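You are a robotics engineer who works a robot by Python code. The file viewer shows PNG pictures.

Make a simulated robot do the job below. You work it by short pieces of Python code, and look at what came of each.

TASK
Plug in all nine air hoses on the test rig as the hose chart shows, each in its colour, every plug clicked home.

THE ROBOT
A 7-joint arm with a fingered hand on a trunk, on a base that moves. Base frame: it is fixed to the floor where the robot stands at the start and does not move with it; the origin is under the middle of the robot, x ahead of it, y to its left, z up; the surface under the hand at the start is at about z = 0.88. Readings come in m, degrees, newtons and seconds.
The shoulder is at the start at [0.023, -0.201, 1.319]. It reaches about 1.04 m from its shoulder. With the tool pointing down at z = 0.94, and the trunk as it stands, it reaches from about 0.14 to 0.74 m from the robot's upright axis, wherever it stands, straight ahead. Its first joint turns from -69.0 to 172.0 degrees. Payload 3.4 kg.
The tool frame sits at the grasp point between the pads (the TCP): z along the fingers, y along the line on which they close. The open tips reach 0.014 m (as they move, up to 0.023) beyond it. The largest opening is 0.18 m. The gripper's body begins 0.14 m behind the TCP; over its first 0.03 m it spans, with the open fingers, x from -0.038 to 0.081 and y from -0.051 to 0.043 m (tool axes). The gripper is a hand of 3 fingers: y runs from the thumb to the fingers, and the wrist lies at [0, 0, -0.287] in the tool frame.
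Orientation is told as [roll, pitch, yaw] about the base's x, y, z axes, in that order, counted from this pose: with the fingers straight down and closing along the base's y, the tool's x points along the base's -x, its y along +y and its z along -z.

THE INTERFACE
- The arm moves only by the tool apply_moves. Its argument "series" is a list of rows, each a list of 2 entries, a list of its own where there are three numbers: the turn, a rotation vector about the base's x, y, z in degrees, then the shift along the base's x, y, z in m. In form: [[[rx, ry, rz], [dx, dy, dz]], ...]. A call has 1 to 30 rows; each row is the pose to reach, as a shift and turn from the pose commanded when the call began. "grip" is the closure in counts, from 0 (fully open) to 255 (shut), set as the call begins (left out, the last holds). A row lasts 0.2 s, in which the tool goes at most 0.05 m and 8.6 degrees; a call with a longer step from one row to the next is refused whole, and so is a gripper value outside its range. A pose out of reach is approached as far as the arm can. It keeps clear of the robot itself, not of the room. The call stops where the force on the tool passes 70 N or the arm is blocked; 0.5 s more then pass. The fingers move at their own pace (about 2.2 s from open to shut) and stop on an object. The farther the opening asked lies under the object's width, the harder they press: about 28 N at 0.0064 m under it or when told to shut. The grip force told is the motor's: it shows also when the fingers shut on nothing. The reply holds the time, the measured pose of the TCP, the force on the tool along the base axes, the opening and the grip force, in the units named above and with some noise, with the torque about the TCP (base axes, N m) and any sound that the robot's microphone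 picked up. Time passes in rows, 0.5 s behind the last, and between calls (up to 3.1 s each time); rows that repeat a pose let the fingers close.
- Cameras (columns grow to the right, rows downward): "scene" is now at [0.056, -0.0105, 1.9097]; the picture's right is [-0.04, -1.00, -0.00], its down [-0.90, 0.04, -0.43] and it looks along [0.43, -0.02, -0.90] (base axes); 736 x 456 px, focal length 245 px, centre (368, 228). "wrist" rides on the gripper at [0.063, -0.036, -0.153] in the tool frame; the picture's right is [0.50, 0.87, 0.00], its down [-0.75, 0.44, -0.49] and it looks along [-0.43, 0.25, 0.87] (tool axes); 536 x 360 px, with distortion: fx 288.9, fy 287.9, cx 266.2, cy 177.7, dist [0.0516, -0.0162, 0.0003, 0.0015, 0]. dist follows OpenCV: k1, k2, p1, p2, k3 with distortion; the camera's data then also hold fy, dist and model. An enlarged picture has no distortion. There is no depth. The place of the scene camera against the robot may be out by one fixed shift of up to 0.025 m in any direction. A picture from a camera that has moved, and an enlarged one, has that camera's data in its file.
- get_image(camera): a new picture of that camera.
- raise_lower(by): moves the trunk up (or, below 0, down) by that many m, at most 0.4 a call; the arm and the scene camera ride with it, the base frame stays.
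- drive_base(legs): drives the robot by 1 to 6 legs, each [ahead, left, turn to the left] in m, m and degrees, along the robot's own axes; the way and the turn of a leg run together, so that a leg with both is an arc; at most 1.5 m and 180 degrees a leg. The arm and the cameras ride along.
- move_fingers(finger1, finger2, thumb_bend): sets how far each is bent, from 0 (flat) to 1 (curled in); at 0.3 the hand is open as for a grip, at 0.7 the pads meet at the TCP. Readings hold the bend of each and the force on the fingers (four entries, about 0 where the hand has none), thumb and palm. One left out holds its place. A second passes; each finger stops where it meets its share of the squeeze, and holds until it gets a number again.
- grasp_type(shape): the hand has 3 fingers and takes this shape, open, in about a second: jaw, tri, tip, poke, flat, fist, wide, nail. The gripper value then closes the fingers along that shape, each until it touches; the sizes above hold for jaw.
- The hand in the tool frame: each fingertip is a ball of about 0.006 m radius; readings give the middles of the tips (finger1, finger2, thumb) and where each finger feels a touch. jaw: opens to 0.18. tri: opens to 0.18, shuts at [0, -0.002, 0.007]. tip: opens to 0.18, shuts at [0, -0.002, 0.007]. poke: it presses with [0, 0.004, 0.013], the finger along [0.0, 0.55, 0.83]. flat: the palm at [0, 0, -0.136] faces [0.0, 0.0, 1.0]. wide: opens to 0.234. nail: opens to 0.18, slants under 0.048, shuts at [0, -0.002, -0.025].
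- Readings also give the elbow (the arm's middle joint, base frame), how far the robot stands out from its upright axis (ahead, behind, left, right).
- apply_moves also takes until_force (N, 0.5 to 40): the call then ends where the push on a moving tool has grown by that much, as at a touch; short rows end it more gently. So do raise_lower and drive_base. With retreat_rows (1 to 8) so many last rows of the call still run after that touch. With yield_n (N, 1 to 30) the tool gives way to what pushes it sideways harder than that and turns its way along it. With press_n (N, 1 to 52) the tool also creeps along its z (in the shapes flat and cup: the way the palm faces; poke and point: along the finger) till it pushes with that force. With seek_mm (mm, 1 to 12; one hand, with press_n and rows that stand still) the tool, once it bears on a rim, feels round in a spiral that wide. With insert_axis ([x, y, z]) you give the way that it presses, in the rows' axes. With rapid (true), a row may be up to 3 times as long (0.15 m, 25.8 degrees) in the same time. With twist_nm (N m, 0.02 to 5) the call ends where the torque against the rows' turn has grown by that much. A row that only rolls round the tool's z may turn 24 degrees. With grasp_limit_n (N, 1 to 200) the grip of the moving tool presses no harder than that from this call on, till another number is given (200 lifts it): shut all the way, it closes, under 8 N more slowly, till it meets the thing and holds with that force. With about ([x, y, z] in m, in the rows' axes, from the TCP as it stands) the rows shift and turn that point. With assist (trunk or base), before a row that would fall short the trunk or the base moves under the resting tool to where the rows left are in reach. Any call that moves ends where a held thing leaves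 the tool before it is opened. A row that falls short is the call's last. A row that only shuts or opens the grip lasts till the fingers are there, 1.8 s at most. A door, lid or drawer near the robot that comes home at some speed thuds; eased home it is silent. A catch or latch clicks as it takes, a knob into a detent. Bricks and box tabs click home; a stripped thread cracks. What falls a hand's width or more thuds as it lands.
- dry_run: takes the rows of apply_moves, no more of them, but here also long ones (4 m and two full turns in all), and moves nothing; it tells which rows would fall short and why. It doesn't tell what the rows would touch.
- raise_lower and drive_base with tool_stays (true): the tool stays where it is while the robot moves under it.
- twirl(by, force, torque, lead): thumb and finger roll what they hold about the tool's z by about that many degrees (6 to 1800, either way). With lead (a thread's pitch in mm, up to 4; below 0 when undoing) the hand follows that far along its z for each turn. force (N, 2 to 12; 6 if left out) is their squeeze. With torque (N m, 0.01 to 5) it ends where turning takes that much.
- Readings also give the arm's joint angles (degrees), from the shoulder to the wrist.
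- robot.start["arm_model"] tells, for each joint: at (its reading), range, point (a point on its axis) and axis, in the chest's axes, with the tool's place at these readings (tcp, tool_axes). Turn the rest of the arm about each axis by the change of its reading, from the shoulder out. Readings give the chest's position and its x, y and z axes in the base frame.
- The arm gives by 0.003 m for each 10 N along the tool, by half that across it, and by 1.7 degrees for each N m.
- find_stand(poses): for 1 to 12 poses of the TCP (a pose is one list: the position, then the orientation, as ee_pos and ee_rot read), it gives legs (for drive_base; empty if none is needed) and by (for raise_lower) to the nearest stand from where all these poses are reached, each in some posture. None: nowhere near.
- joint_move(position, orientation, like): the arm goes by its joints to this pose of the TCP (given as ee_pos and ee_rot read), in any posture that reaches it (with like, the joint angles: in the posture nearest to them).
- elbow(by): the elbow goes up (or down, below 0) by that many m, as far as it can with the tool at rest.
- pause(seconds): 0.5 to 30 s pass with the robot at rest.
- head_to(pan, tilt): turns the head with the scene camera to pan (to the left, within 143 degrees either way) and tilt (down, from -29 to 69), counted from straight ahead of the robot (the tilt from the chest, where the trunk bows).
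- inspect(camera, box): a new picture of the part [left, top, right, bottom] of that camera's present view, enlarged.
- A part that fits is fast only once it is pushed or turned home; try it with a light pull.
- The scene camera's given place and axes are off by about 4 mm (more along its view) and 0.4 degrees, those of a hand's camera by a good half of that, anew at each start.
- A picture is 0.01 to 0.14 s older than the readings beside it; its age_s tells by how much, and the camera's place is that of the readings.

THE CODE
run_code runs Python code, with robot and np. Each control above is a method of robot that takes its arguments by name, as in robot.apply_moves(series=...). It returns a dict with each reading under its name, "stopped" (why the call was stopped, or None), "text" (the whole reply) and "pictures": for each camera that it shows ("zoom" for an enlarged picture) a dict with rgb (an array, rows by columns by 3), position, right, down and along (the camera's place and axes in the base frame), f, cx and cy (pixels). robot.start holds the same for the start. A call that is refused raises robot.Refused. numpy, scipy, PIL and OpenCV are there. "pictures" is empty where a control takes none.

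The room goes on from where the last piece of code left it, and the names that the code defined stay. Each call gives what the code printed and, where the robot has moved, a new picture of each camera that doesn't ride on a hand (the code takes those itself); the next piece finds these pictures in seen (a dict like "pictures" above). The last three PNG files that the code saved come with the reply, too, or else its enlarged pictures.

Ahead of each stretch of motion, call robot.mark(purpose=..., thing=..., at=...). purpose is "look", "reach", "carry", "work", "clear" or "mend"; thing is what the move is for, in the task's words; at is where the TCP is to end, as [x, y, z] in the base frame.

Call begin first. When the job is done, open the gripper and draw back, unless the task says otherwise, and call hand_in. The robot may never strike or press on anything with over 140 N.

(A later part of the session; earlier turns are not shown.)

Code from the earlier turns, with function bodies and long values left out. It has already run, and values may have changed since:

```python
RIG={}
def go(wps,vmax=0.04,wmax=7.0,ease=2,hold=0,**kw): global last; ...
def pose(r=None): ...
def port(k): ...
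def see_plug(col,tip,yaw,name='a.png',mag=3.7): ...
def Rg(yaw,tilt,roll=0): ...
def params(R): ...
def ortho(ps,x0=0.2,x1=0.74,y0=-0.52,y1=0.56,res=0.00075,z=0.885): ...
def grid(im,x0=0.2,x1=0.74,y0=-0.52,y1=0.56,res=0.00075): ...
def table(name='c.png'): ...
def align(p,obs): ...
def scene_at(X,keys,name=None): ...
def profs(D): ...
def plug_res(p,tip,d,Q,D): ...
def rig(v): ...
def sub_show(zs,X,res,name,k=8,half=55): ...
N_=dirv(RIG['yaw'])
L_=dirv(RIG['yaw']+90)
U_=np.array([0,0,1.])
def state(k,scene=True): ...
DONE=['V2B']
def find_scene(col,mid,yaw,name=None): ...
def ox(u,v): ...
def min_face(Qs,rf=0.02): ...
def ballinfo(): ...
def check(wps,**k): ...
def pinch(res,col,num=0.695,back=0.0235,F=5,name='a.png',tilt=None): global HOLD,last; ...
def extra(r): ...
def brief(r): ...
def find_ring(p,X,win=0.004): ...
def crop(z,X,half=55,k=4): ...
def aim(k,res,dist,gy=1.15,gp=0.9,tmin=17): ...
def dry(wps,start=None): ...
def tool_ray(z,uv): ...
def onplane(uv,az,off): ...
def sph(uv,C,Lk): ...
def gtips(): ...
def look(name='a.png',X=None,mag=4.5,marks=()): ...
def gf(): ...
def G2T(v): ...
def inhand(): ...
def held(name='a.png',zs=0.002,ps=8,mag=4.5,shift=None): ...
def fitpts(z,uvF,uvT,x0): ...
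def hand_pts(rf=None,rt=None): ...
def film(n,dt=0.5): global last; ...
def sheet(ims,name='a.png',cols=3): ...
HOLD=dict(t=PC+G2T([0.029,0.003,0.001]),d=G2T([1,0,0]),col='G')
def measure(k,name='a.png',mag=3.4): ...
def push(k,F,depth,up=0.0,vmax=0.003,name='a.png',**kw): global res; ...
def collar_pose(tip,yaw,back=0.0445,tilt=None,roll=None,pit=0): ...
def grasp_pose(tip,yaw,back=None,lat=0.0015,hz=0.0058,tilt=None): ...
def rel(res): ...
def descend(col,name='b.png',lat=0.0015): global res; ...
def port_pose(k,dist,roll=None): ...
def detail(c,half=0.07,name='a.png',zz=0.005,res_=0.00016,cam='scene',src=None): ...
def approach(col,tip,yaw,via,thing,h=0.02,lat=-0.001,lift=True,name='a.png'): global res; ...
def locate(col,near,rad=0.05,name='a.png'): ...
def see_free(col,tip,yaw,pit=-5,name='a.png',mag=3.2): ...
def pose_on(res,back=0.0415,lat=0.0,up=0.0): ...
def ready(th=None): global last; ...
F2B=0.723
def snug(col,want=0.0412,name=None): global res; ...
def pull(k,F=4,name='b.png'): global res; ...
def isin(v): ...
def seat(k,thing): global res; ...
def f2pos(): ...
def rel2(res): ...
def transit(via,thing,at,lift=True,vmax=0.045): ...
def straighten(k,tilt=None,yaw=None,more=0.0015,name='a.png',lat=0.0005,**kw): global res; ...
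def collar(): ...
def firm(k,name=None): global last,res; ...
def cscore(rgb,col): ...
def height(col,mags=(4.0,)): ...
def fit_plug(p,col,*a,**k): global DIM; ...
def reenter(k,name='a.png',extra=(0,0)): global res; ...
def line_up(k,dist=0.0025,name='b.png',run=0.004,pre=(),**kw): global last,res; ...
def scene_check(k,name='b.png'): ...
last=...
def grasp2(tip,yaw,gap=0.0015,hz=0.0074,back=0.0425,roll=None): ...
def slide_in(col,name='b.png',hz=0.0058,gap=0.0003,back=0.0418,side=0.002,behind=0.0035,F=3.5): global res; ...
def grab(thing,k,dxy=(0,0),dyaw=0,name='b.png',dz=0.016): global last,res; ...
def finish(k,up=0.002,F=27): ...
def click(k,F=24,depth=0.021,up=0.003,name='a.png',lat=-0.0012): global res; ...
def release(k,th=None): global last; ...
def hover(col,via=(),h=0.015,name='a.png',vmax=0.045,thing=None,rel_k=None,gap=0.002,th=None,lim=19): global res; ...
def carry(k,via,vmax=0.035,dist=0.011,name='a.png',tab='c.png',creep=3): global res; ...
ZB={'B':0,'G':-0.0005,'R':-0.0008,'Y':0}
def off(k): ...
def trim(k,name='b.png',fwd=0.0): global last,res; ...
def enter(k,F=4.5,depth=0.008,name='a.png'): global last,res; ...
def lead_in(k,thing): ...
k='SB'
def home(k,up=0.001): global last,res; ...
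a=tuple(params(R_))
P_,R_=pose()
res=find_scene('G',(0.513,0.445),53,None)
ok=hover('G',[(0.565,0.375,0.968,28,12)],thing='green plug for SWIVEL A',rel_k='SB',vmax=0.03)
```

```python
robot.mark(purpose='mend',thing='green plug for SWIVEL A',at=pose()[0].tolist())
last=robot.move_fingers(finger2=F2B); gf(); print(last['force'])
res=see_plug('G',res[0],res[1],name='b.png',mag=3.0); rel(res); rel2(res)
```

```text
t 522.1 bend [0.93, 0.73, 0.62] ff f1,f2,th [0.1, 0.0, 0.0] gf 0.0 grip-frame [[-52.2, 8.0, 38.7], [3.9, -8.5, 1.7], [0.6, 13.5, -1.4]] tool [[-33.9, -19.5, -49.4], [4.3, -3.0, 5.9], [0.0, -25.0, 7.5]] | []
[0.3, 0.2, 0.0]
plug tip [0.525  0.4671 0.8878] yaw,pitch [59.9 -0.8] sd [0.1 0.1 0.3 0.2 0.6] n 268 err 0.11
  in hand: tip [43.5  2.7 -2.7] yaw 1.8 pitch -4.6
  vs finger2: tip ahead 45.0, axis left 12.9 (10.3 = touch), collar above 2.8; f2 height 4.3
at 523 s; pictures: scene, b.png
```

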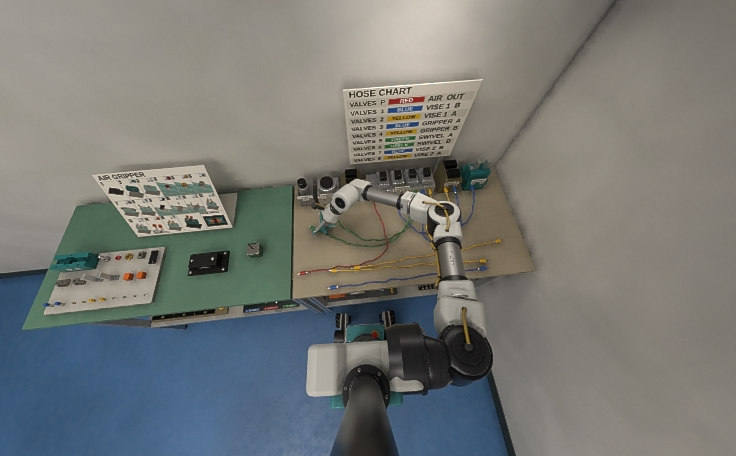

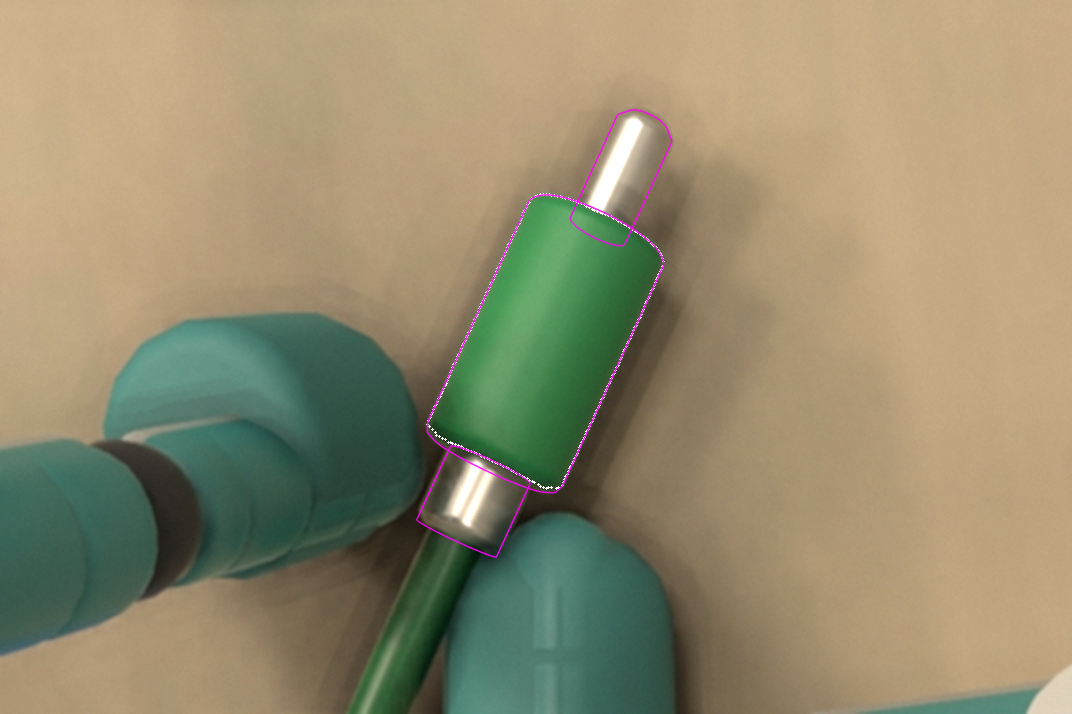

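```python
G,a=grasp2(res[0],res[1],gap=0.0006,hz=0.0062,back=0.0424)
r=go([(G,a)],vmax=0.003,ease=0,hold=1); gf(); res=see_plug('G',res[0],res[1],name='b.png',mag=3.0); rel(res); rel2(res); collar()
```

```text
t 523.5 pos [0.5113 0.4229 0.8921] ytr [60.1 25.2 17.1] F [0.0, 0.0, -0.3] stop  q [75, 13, -98, 68, -78, 50, -99] elb [0.36, -0.03, 1.22]
  t 523.5 bend [0.93, 0.72, 0.62] ff f1,f2,th [0.0, 0.0, 0.0] gf 0.0 grip-frame [[-52.2, 8.0, 38.7], [-0.5, -11.2, 1.8], [0.3, 13.0, -0.4]] tool [[-33.9, -19.5, -49.4], [0.2, -0.3, 4.1], [0.1, -24.5, 6.5]] | []
plug tip [0.5234 0.4667 0.8891] yaw,pitch [59.4 -0.2] sd [0.1 0.1 0.3 0.2 0.6] n 250 err 0.15
  in hand: tip [41.3 -1.5 -3. ] yaw -0.7 pitch -3.1
  vs finger2: tip ahead 42.2, axis left 11.1 (10.3 = touch), collar above 1.2; f2 height 7.3
  collar in the grip frame [-0.1 -1.  -0.8]
at 524 s; pictures: scene, b.png
```

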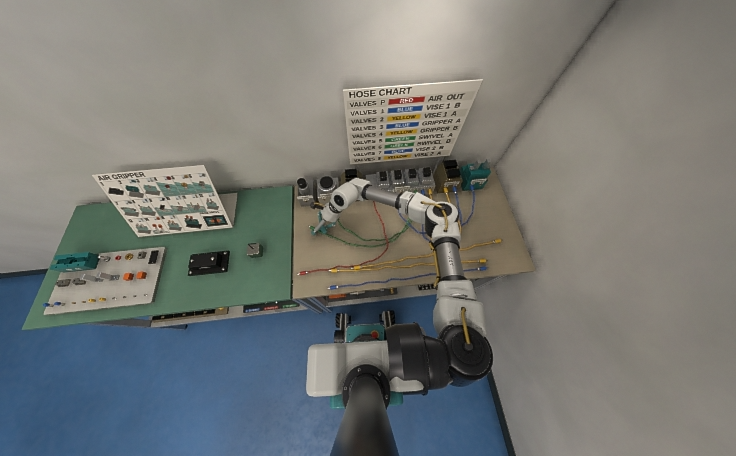

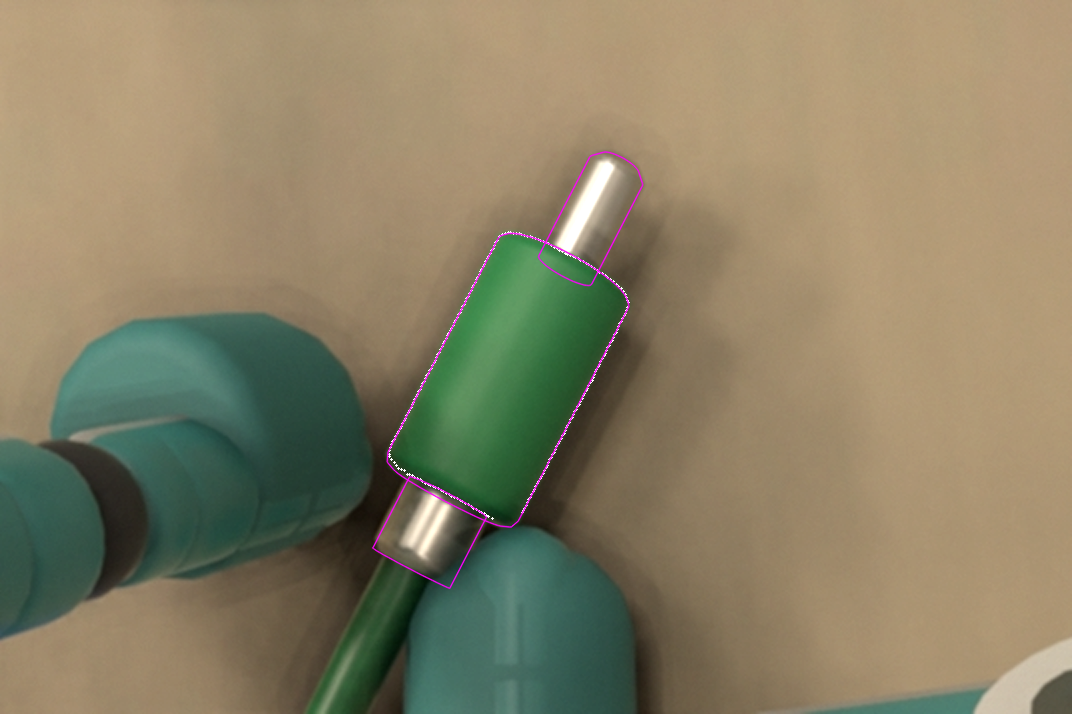

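```python
h=height('G',(3.0,))
if h>0.0008:
    ok=grab('green plug for SWIVEL A','SA',(0.005,-0.002),-3,dz=0.018); print(ok)
    if ok: print(carry('SA',[(0.535,0.405,0.93,38,0),(0.553,0.388,0.936,20,-1)],vmax=0.02,creep=2))
```

```text
plug tip [0.5234 0.4666 0.8893] yaw,pitch [59.4 -0.1] sd [0.1 0.1 0.3 0.2 0.6] n 252 err 0.11
  sleeve centre above finger 2 [1.1]
  t 524.6 bend [0.93, 0.72, 0.68] ff f1,f2,th [0.0, 6.0, 6.6] gf 6.6 grip-frame [[-52.2, 8.0, 38.7], [-0.6, -12.6, 1.7], [0.8, 2.7, -2.4]] tool [[-33.9, -19.5, -49.4], [0.1, 1.1, 4.2], [-0.1, -14.2, 8.5]] | ['touch: [-, [-0.0007, -0.0007, 0.0076], [0.0009, -0.0099, 0.0093]]']
t 526.0 pos [0.5167 0.4232 0.9101] ytr [57.  24.9 14.1] F [0.5, -0.4, -0.4] stop  q [80, 13, -101, 72, -81, 48, -90] elb [0.36, -0.03, 1.25]
  t 526.0 bend [0.93, 0.72, 0.68] ff f1,f2,th [0.1, 7.1, 6.4] gf 6.3 grip-frame [[-52.2, 8.0, 38.7], [-1.2, -12.7, 1.0], [1.8, 3.3, -2.2]] tool [[-33.9, -19.5, -49.4], [-0.7, 1.2, 4.6], [0.8, -14.8, 8.7]] | ['touch: [-, [-0.0011, -0.002, 0.0079], [0.0002, -0.0105, 0.0095]]']
plug tip [0.5393 0.4608 0.906 ] yaw,pitch [48.2  2.6] sd [0.1 0.1 0.5 0.2 1.1] n 195 err 0.09
  in hand: tip [ 41.3 -11.   -1. ] yaw -7.8 pitch 1.8
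  collar in the grip frame [ 0.2 -5.3 -2.3]
True
10 rows; face room 26 mm; every row is in reach
t 528.4 pos [0.5859 0.381  0.9316] ytr [11.6 19.5  7.9] F [-0.5, 0.5, -0.6] stop  q [90, 7, -107, 71, -98, 56, -32] elb [0.37, 0.01, 1.32]
  t 528.4 bend [0.93, 0.72, 0.68] ff f1,f2,th [0.0, 7.2, 6.6] gf 7.3 grip-frame [[-52.2, 8.0, 38.7], [-1.2, -12.7, 1.0], [1.0, 2.3, -2.8]] tool [[-33.9, -19.5, -49.4], [-0.7, 1.2, 4.6], [-0.1, -13.8, 9.0]] | ['touch: [-, [-0.0007, -0.0025, 0.0084], [-0.0001, -0.0108, 0.0087]]']
  rings ['SA'] camera shift [1.7 1.  0.1] res [ 0.  -0.1]
plug tip [0.6297 0.3937 0.9243] yaw,pitch [5.8 1.1] sd [0.1 0.1 0.6 0.2 1.2] n 183 err 0.18
  in hand: tip [41.6 -9.6 -0.2] yaw -5.6 pitch 4.4
  => to port (fwd,left,up) [10.5 -1.5  1.9] yaw err 2.3 pitch 1.1
  collar in the grip frame [ 0.5 -5.6 -3.4]
True
at 528 s; pictures: scene, b.png, c.png, a.png
```

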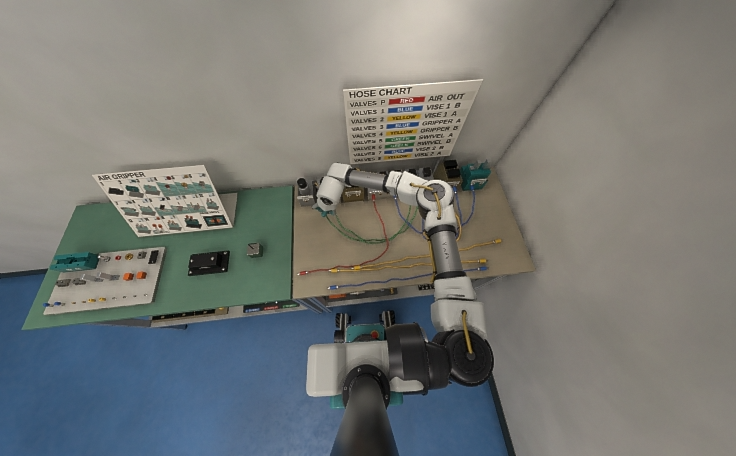

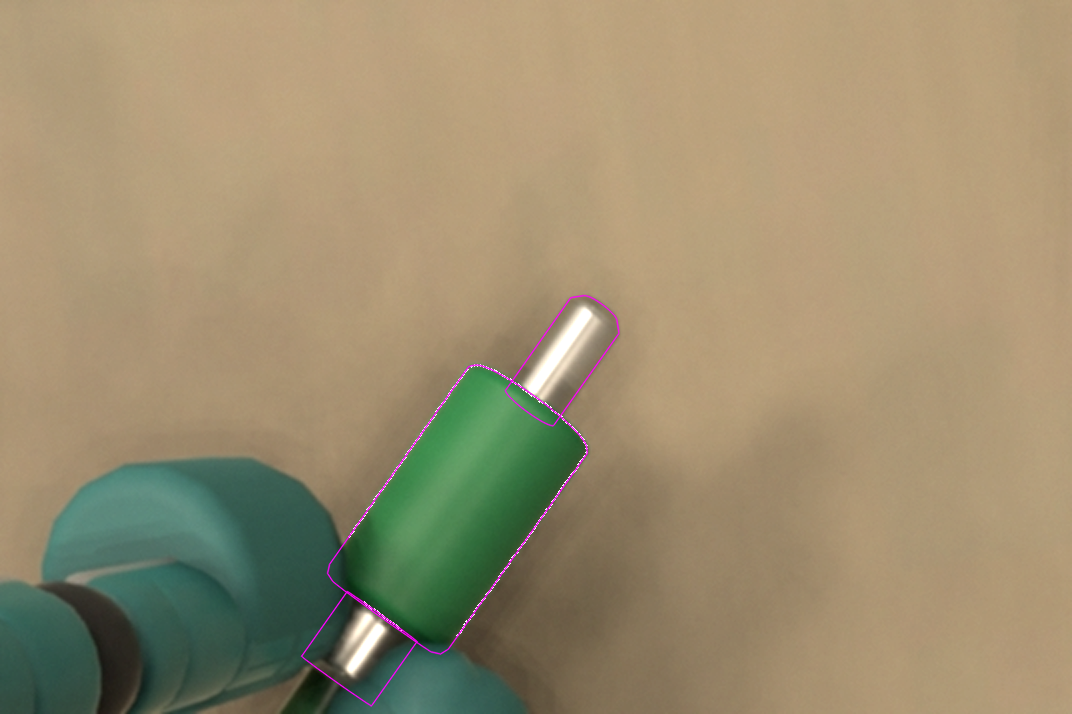

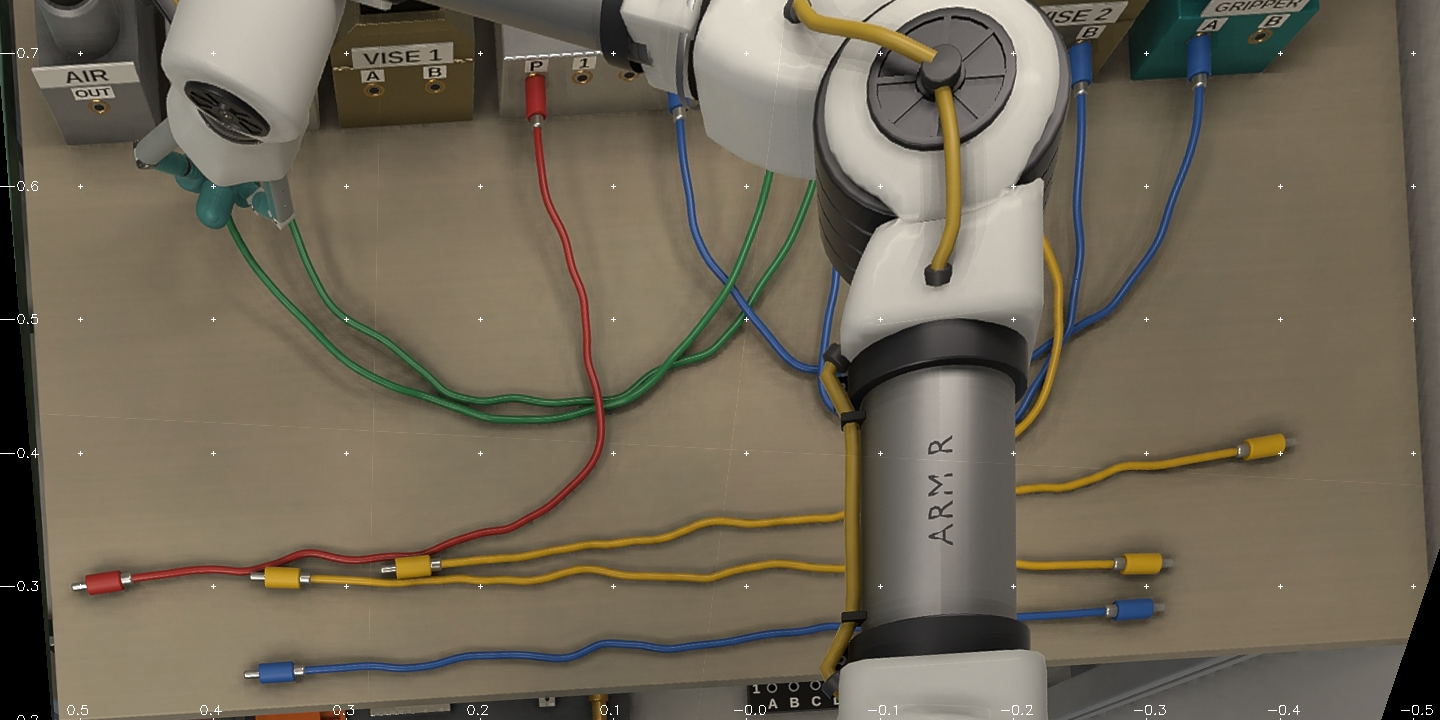

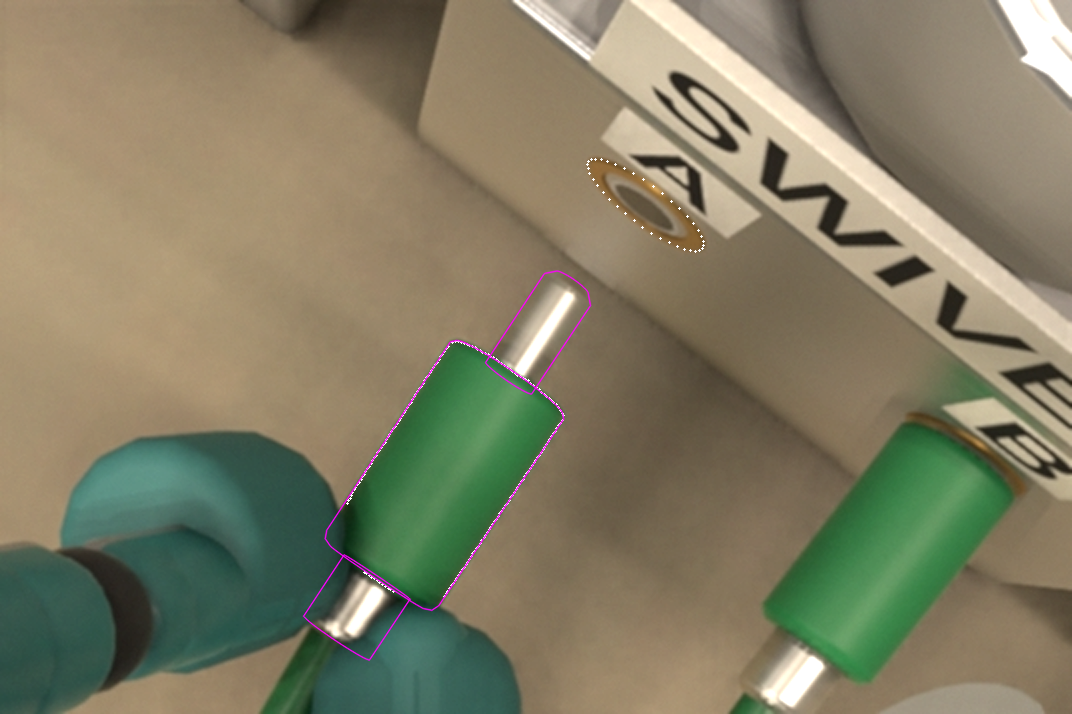

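```python
k='SA'
def finish(k,up=0.002,F=27):
    if not click(k,F=F,up=up,depth=0.024,name='b.png'): print('NO SNAP'); return False
    dp=pull(k,F=5.5,name='a.png'); print('depth after pull %.1f mm'%(dp*1e3),'force',last['force'])
    if dp>0.0102: DONE.append(k); return True
    return False
ok=lead_in(k,'green plug into SWIVEL A'); print(ok)
if ok: print(home(k,up=-0.0005),DONE)
```

```text
t 529.2 pos [0.594  0.3822 0.9358] ytr [ 9.3 18.1  7.9] F [0.5, -0.1, -0.5] stop  q [90, 6, -107, 68, -96, 57, -32] elb [0.37, 0.02, 1.31]
  t 529.2 bend [0.93, 0.72, 0.68] ff f1,f2,th [0.0, 6.4, 6.3] gf 6.4 grip-frame [[-52.2, 8.0, 38.7], [-1.2, -12.7, 1.0], [1.0, 2.3, -2.8]] tool [[-33.9, -19.5, -49.4], [-0.7, 1.2, 4.6], [-0.1, -13.8, 9.0]] | ['touch: [-, [-0.0014, -0.0021, 0.0082], [0.0001, -0.0113, 0.0093]]']
  rings ['SA'] camera shift [1.  0.9 0. ] res [-0. -0.]
plug tip [0.6374 0.3937 0.9277] yaw,pitch [4.5 0.4] sd [0.1 0.1 0.6 0.2 1.2] n 186 err 0.14
  in hand: tip [41.8 -9.1 -0. ] yaw -4.7 pitch 4.9
  => to port (fwd,left,up) [ 2.8 -1.  -1.5] yaw err 1.0 pitch 0.4
  collar in the grip frame [ 0.6 -5.7 -3.6]
t 529.9 pos [0.5967 0.3811 0.9322] ytr [ 9.3 18.1  7.9] F [-0.4, 0.7, -0.9] stop  q [89, 6, -107, 67, -96, 57, -32] elb [0.37, 0.02, 1.31]
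plug tip [0.6401 0.3925 0.9242] yaw,pitch [4.3 0.9] sd [0.1 0.1 0.6 0.2 1.2] n 184 err 0.12
  in hand: tip [41.8 -9.1  0.1] yaw -4.8 pitch 5.5
  => to port (fwd,left,up) [0.2 0.3 2. ] yaw err 0.8 pitch 0.9
t 531.4 pos [0.6012 0.3828 0.9336] ytr [ 9.4 18.1  8. ] F [-3.7, -0.5, -0.2] stop  q [89, 5, -106, 66, -95, 57, -34] elb [0.37, 0.02, 1.31]
  t 531.4 bend [0.93, 0.71, 0.68] ff f1,f2,th [0.0, 6.7, 8.0] gf 6.9 grip-frame [[-52.2, 8.0, 38.7], [-1.9, -12.4, 0.4], [1.3, 3.5, -2.5]] tool [[-33.9, -19.5, -49.4], [-1.6, 0.9, 4.9], [0.3, -15.0, 8.8]] | ['touch: [-, [-0.0026, -0.0033, 0.0092], [0.0009, -0.0102, 0.0104]]']
plug tip [0.6438 0.3939 0.9251] yaw,pitch [3.5 0.8] sd [0.1 0.1 0.6 0.2 1.2] n 177 err 0.13
  in hand: tip [41.  -9.6 -0.4] yaw -5.8 pitch 5.5
  => to port (fwd,left,up) [-3.6 -0.7  1.1] yaw err -0.1 pitch 0.8
  collar in the grip frame [-0.1 -5.4 -4.4]
True
t 532.1 pos [0.6028 0.3832 0.933 ] ytr [ 9.4 18.1  8. ] F [-4.9, -1.9, -0.4] stop  q [89, 5, -106, 65, -95, 57, -34] elb [0.37, 0.02, 1.31]
  t 533.1 bend [0.93, 0.71, 0.7] ff f1,f2,th [0.1, 13.0, 13.8] gf 13.8 grip-frame [[-52.2, 8.0, 38.7], [-1.2, -17.3, 0.9], [0.8, -2.8, -2.4]] tool [[-33.9, -19.5, -49.4], [-0.8, 5.8, 4.7], [-0.2, -8.7, 8.5]] | ['touch: [-, [-0.0012, 0.0029, 0.0095], [0.0011, -0.0064, 0.0099]]']
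plug tip [0.645  0.3935 0.9247] yaw,pitch [7.8 1.5] sd [0.1 0.1 0.6 0.2 1.1] n 180 err 0.12
  in hand: tip [ 41.6 -11.8   0. ] yaw -1.4 pitch 5.7
  => to port (fwd,left,up) [-4.8 -0.3  1.5] yaw err 4.2 pitch 1.5
  collar in the grip frame [  0.3 -10.7  -4.1]
  collar height with the tip on the axis -2.6
t 535.9 pos [0.6098 0.3881 0.9336] ytr [10.  17.2  8.1] F [-10.6, -1.3, 3.0] stop stopped in row 9: the force on the tool changed by as much a q [88, 4, -105, 61, -93, 58, -38] elb [0.37, 0.03, 1.3]
  >> heard: snap
  t 535.9 bend [0.93, 0.71, 0.7] ff f1,f2,th [0.1, 16.2, 17.6] gf 16.9 grip-frame [[-52.2, 8.0, 38.7], [-3.0, -17.6, 0.1], [1.6, -3.6, -1.7]] tool [[-33.9, -19.5, -49.4], [-2.8, 6.1, 4.8], [0.8, -7.9, 8.2]] | ['touch: [-, [-0.0017, 0.0029, 0.0098], [0.0023, -0.0055, 0.0086]]']
plug tip [0.6522 0.3932 0.9238] yaw,pitch [ 2.6 -0.9] sd [0.1 0.1 0.6 0.2 1.2] n 161 err 0.18
  in hand: tip [ 39.9 -16.   -0.2] yaw -7.5 pitch 4.9
  => to port (fwd,left,up) [-11.9   0.4   2.4] yaw err -1.0 pitch -0.9
t 537.0 pos [0.6081 0.3857 0.9347] ytr [ 9.  18.5  8. ] F [6.8, 0.0, -1.6] stop  q [89, 5, -106, 65, -96, 57, -34] elb [0.37, 0.03, 1.31]
  >> mean force: [5.98, 1.16, -0.61]
  t 537.0 bend [0.93, 0.71, 0.7] ff f1,f2,th [0.0, 17.1, 13.7] gf 15.3 grip-frame [[-52.2, 8.0, 38.7], [-0.2, -16.9, 0.7], [0.5, -2.4, -1.0]] tool [[-33.9, -19.5, -49.4], [0.1, 5.4, 5.3], [0.1, -9.1, 7.1]] | ['touch: [-, [-0.0019, 0.0018, 0.0105], [-0.0001, -0.0074, 0.0082]]']
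plug tip [0.6522 0.3938 0.9252] yaw,pitch [ 4.6 -0.7] sd [0.1 0.1 0.6 0.2 1.2] n 172 err 0.12
  in hand: tip [ 41.9 -12.5  -1.2] yaw -4.5 pitch 3.4
  => to port (fwd,left,up) [-11.9  -0.2   1. ] yaw err 1.0 pitch -0.7
depth after pull 11.9 mm force [6.8, 0.0, -1.6]
True ['V2B', '6', 'V2A', '8', '7', '5', '3', 'GA', 'P', 'SB', 'SA']
at 537 s; pictures: scene, c.png, b.png, a.png
```

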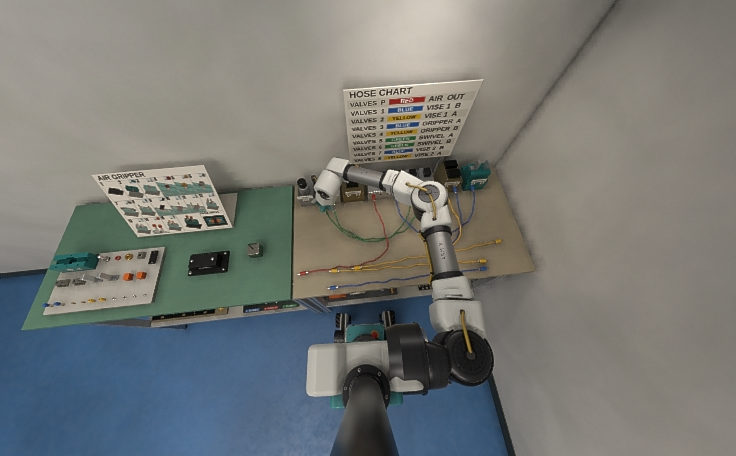

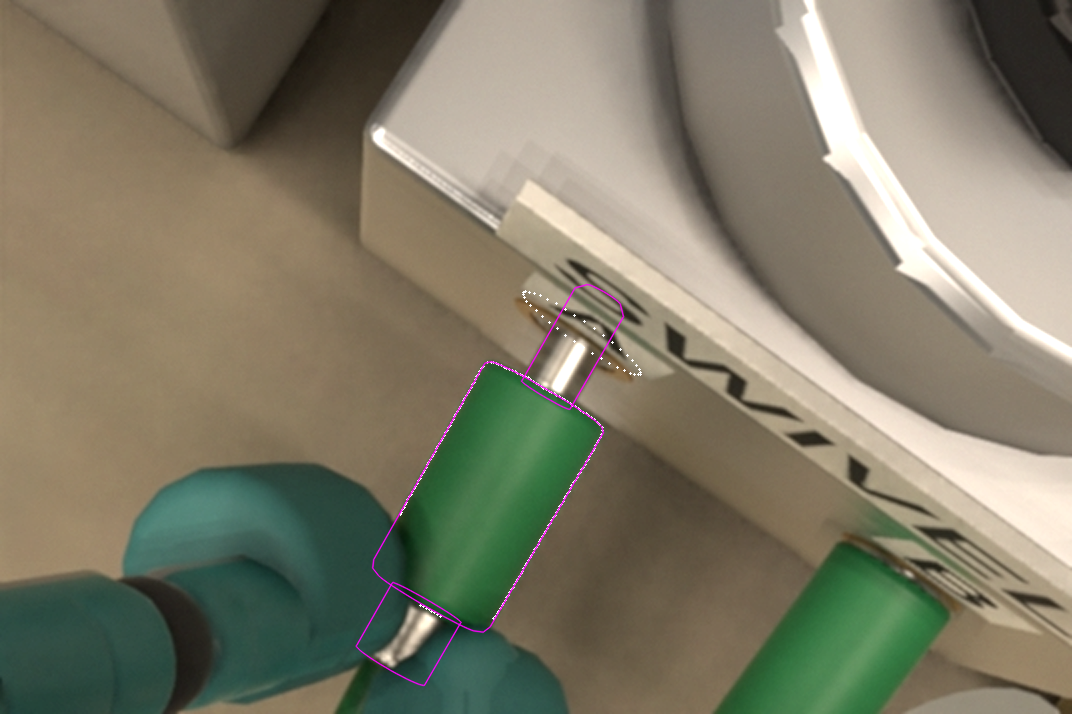

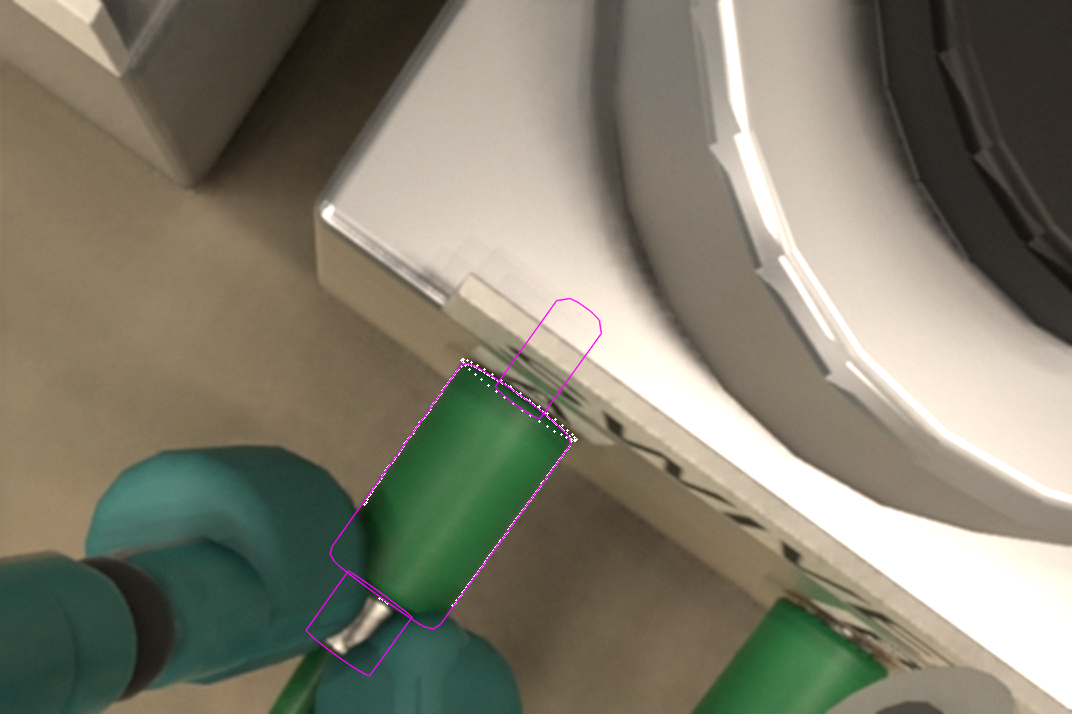

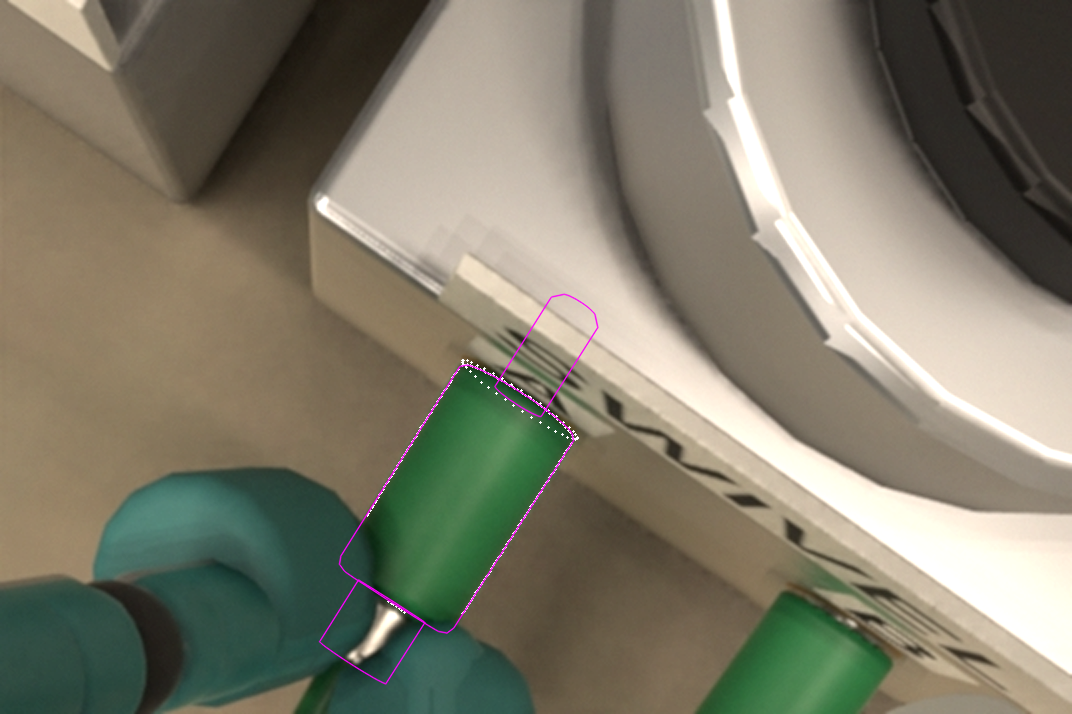

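```python
def f2ok():
    f=np.array(last['fingertips'][1])*1e3
    return abs(f[0])<2.3 and abs(f[1])<2.6
def pick_up(col,thing,k,dxy,dyaw,**kw):
    global last
    if not f2ok(): last=robot.move_fingers(finger2=F2B); gf()
    ok=slide_in(col,**kw); h=height(col,(3.0,)); print('  slid in',ok)
    return ok,h
res=find_scene('R',(0.303,0.481),97,'b.png')
ok=hover('R',[(0.545,0.39,0.975,22,10),(0.41,0.42,0.97,68,14)],thing='red plug for AIR OUT',rel_k='SA',vmax=0.045); print(ok, f2ok(), last['stands out'])
```

```text
plug tip [0.2989 0.5054 0.8884] yaw,pitch [98.5 -0. ] sd [0.1 0.1 0.1 0.2 0.2] n 262 err 0.9
17 rows; face room 9 mm; every row is in reach
  t 538.4 bend [0.93, 0.72, 0.61] ff f1,f2,th [0.0, 0.5, 0.1] gf 0.5 grip-frame [[-52.2, 8.0, 38.7], [5.6, -18.6, 4.2], [1.7, 15.5, -2.4]] tool [[-33.9, -19.5, -49.4], [6.8, 7.1, 4.2], [0.7, -27.0, 8.9]] | ['touch: [-, [0.0067, 0.005, 0.01], -]']
t 542.4 pos [0.3164 0.4611 0.9057] ytr [98.6 25.2 17.4] F [0.0, -0.9, -1.2] stop  q [75, 8, -101, 82, -76, 60, -118] elb [0.36, 0.0, 1.22]
  t 542.4 bend [0.93, 0.72, 0.62] ff f1,f2,th [0.0, 0.0, 0.0] gf 0.1 grip-frame [[-52.2, 8.0, 38.7], [-2.1, -11.3, 1.7], [1.1, 12.8, -0.8]] tool [[-33.9, -19.5, -49.4], [-1.3, -0.2, 3.6], [0.7, -24.3, 7.1]] | []
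plug tip [0.2989 0.5037 0.8881] yaw,pitch [98.9 -1.2] sd [0.1 0.1 0.4 0.2 0.6] n 283 err 0.15
  vs finger2: tip ahead 43.2, axis left 9.9 (10.3 = touch), collar above -13.5; f2 height 20.9
True True [0.559, 0.273, 0.256, 0.294]
at 542 s; pictures: scene, b.png, a.png
```

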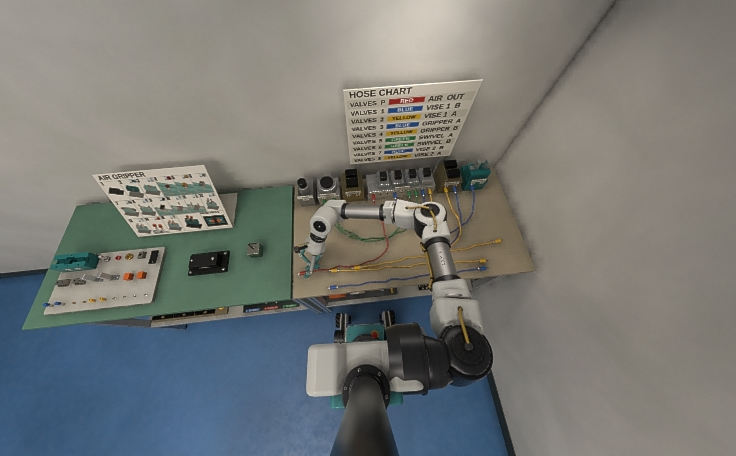

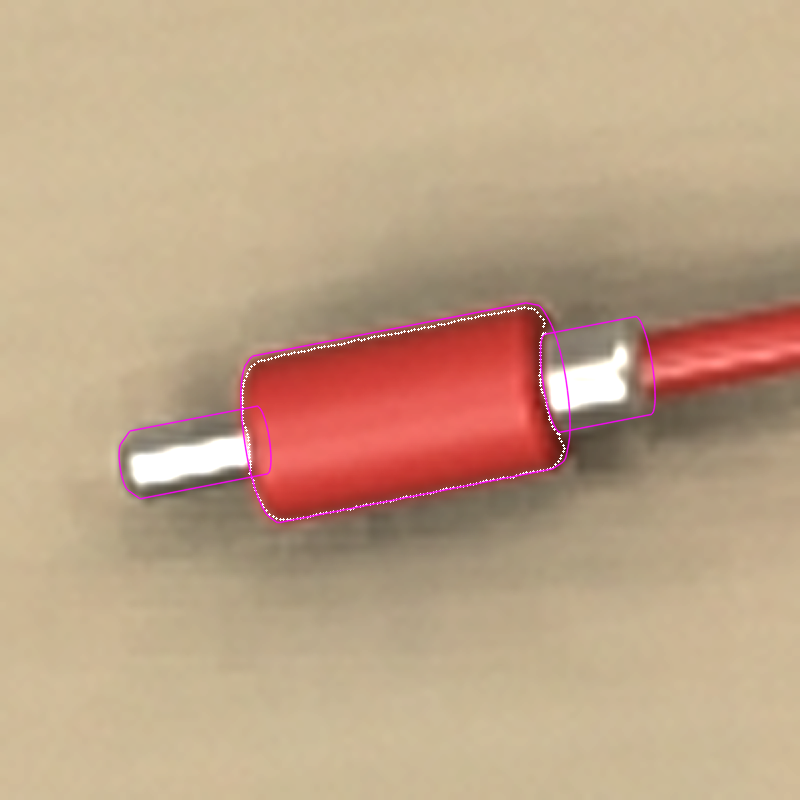

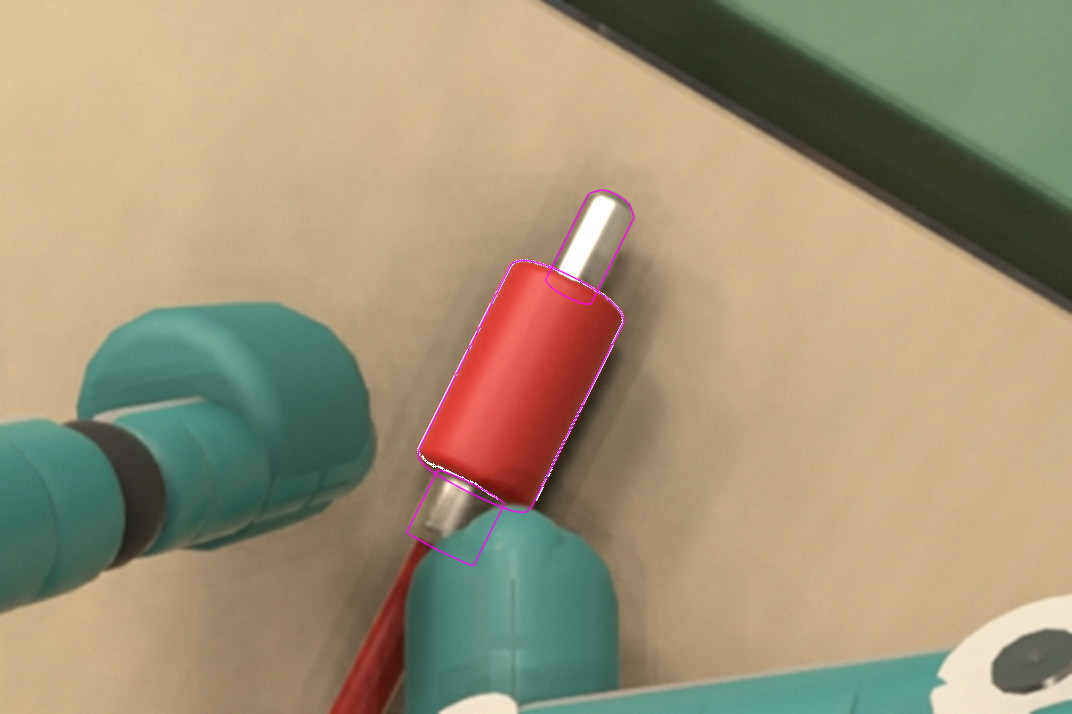

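```python
ok=slide_in('R',hz=0.0053); h=height('R',(3.0,)); print(ok)
```

```text
t 543.9 pos [0.3193 0.4627 0.8905] ytr [99.1 25.2 16.9] F [0.3, 0.0, -0.1] stop  q [74, 7, -102, 80, -76, 58, -120] elb [0.36, 0.01, 1.22]
  t 543.9 bend [0.93, 0.72, 0.62] ff f1,f2,th [0.0, 0.1, 0.1] gf 0.1 grip-frame [[-52.2, 8.0, 38.7], [-2.1, -11.3, 1.7], [1.1, 12.8, -0.8]] tool [[-33.9, -19.5, -49.4], [-1.3, -0.2, 3.6], [0.7, -24.3, 7.1]] | []
plug tip [0.2988 0.5045 0.8885] yaw,pitch [98.8 -1. ] sd [0.1 0.1 0.3 0.2 0.6] n 265 err 0.2
  in hand: tip [41.9  1.  -2.8] yaw -0.6 pitch -4.0
  vs finger2: tip ahead 42.9, axis left 13.1 (10.3 = touch), collar above 2.1; f2 height 5.7
plug tip [0.2988 0.5045 0.8885] yaw,pitch [98.8 -0.8] sd [0.1 0.1 0.3 0.2 0.6] n 265 err 0.2
  sleeve centre above finger 2 [2.2]
True
at 544 s; pictures: scene, b.png, a.png
```

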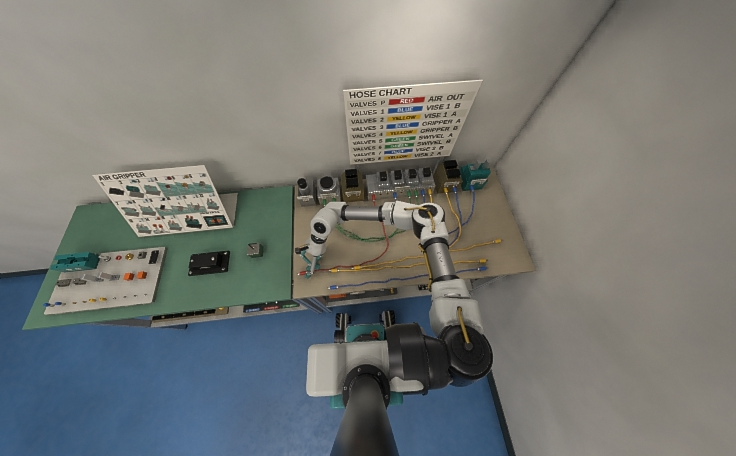

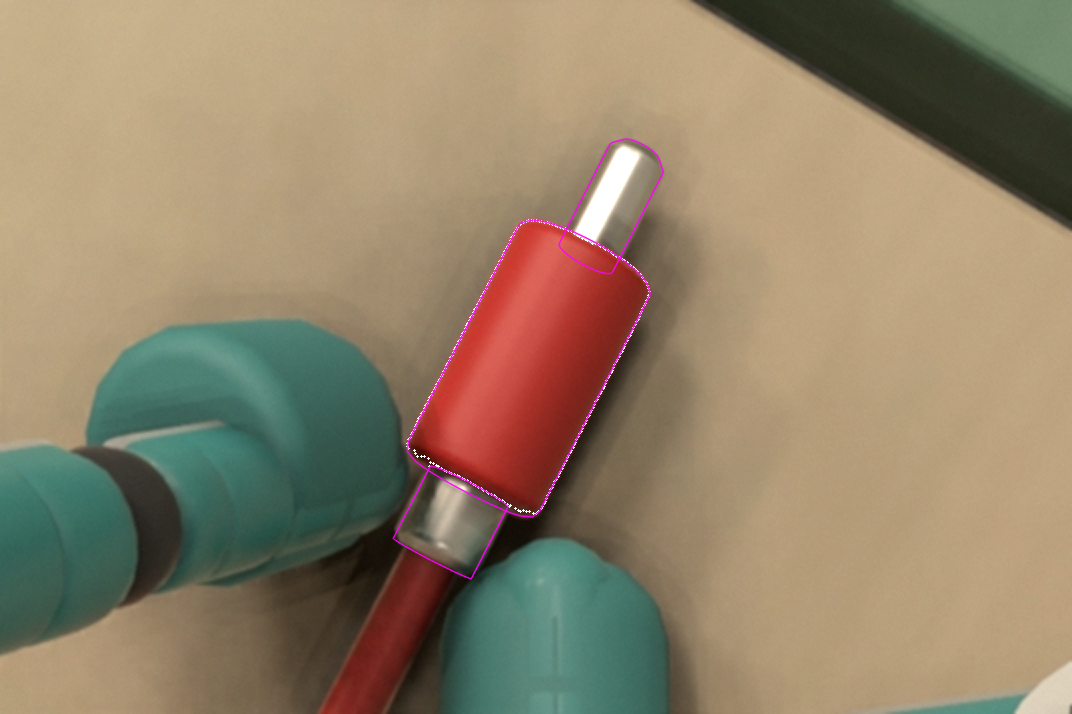

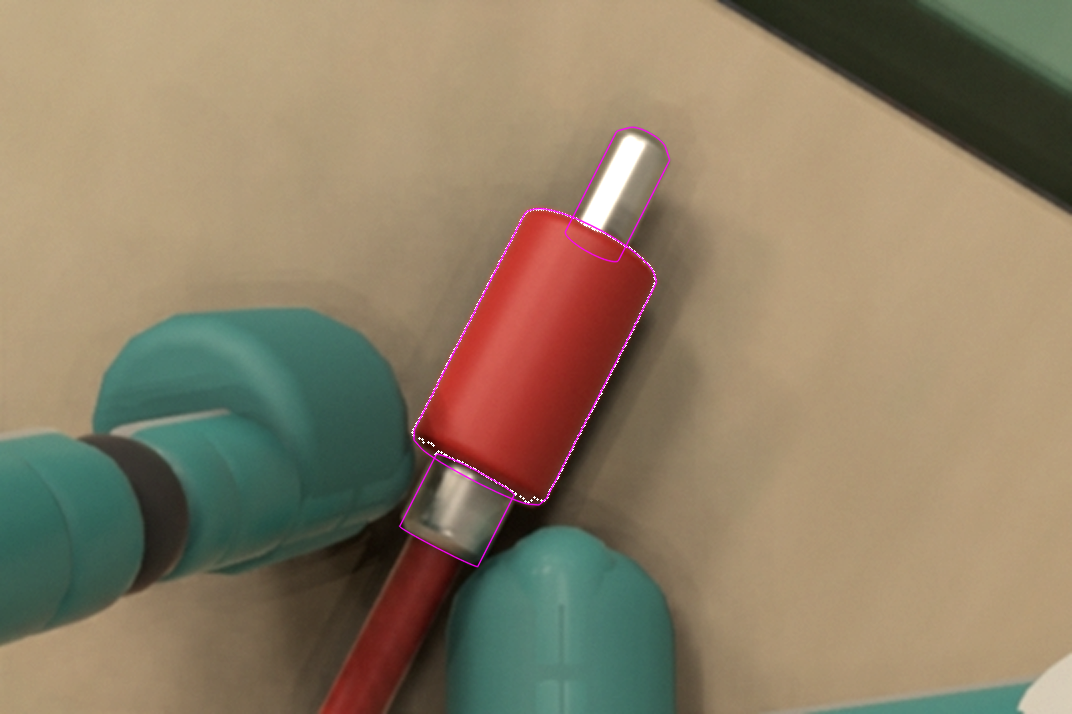

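```python
ok=grab('red plug for AIR OUT','AIR',(0.005,0.0),-3,dz=0.018); print(ok)
if ok: print(carry('AIR',[(0.375,0.478,0.945,80,3),(0.465,0.492,0.955,52,4),(0.535,0.478,0.942,24,0)],vmax=0.034,creep=3))
```

```text
t 545.0 bend [0.93, 0.72, 0.67] ff f1,f2,th [0.1, 5.3, 5.6] gf 5.4 grip-frame [[-52.2, 8.0, 38.7], [-0.5, -13.4, 2.7], [1.2, 3.0, -1.8]] tool [[-33.9, -19.5, -49.4], [0.6, 1.9, 3.3], [0.4, -14.5, 8.1]] | ['touch: [-, [0.0002, -0.0025, 0.0056], [-0.0002, -0.0115, 0.0085]]']
t 546.6 pos [0.3253 0.4614 0.909 ] ytr [95.9 24.8 14. ] F [-0.4, -0.5, -0.4] stop  q [77, 8, -102, 85, -79, 56, -113] elb [0.36, 0.0, 1.24]
  t 546.6 bend [0.93, 0.72, 0.67] ff f1,f2,th [0.1, 5.7, 5.7] gf 5.2 grip-frame [[-52.2, 8.0, 38.7], [-0.6, -12.8, 1.5], [1.3, 3.6, -1.9]] tool [[-33.9, -19.5, -49.4], [0.0, 1.3, 4.4], [0.5, -15.1, 8.3]] | ['touch: [-, [0.0003, -0.0029, 0.0055], [-0.0002, -0.0111, 0.0076]]']
plug tip [0.3178 0.5056 0.9069] yaw,pitch [88.9  1.4] sd [0.1 0.1 0.5 0.2 1.1] n 221 err 0.08
  in hand: tip [42.3 -9.2  0.6] yaw -6.4 pitch 0.3
  collar in the grip frame [ 1.  -4.5  0.5]
True
16 rows; face room 28 mm; every row is in reach
t 550.2 pos [0.5798 0.4627 0.9299] ytr [10.1 19.9  7.7] F [-0.6, 0.3, -0.2] stop  q [86, -5, -103, 60, -101, 59, -29] elb [0.37, 0.09, 1.29]
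  t 550.2 bend [0.93, 0.72, 0.67] ff f1,f2,th [0.0, 5.8, 5.7] gf 6.1 grip-frame [[-52.2, 8.0, 38.7], [-1.1, -11.9, 1.8], [1.3, 3.6, -1.9]] tool [[-33.9, -19.5, -49.4], [-0.3, 0.4, 3.9], [0.5, -15.1, 8.3]] | ['touch: [-, [-0.0003, -0.0021, 0.005], [0.0006, -0.0106, 0.0081]]']
  rings ['AIR'] camera shift [1.  2.6 0. ] res [-0.1 -0.1]
plug tip [0.6236 0.4772 0.9274] yaw,pitch [5.2 2.9] sd [0.1 0.1 0.5 0.2 1.1] n 206 err 0.17
  in hand: tip [42.2 -7.7  4.2] yaw -4.5 pitch 5.6
  => to port (fwd,left,up) [11.5 -1.9 -1.2] yaw err 1.6 pitch 2.9
  collar in the grip frame [ 1.  -4.5  0.1]
True
at 550 s; pictures: scene, b.png, c.png, a.png
```

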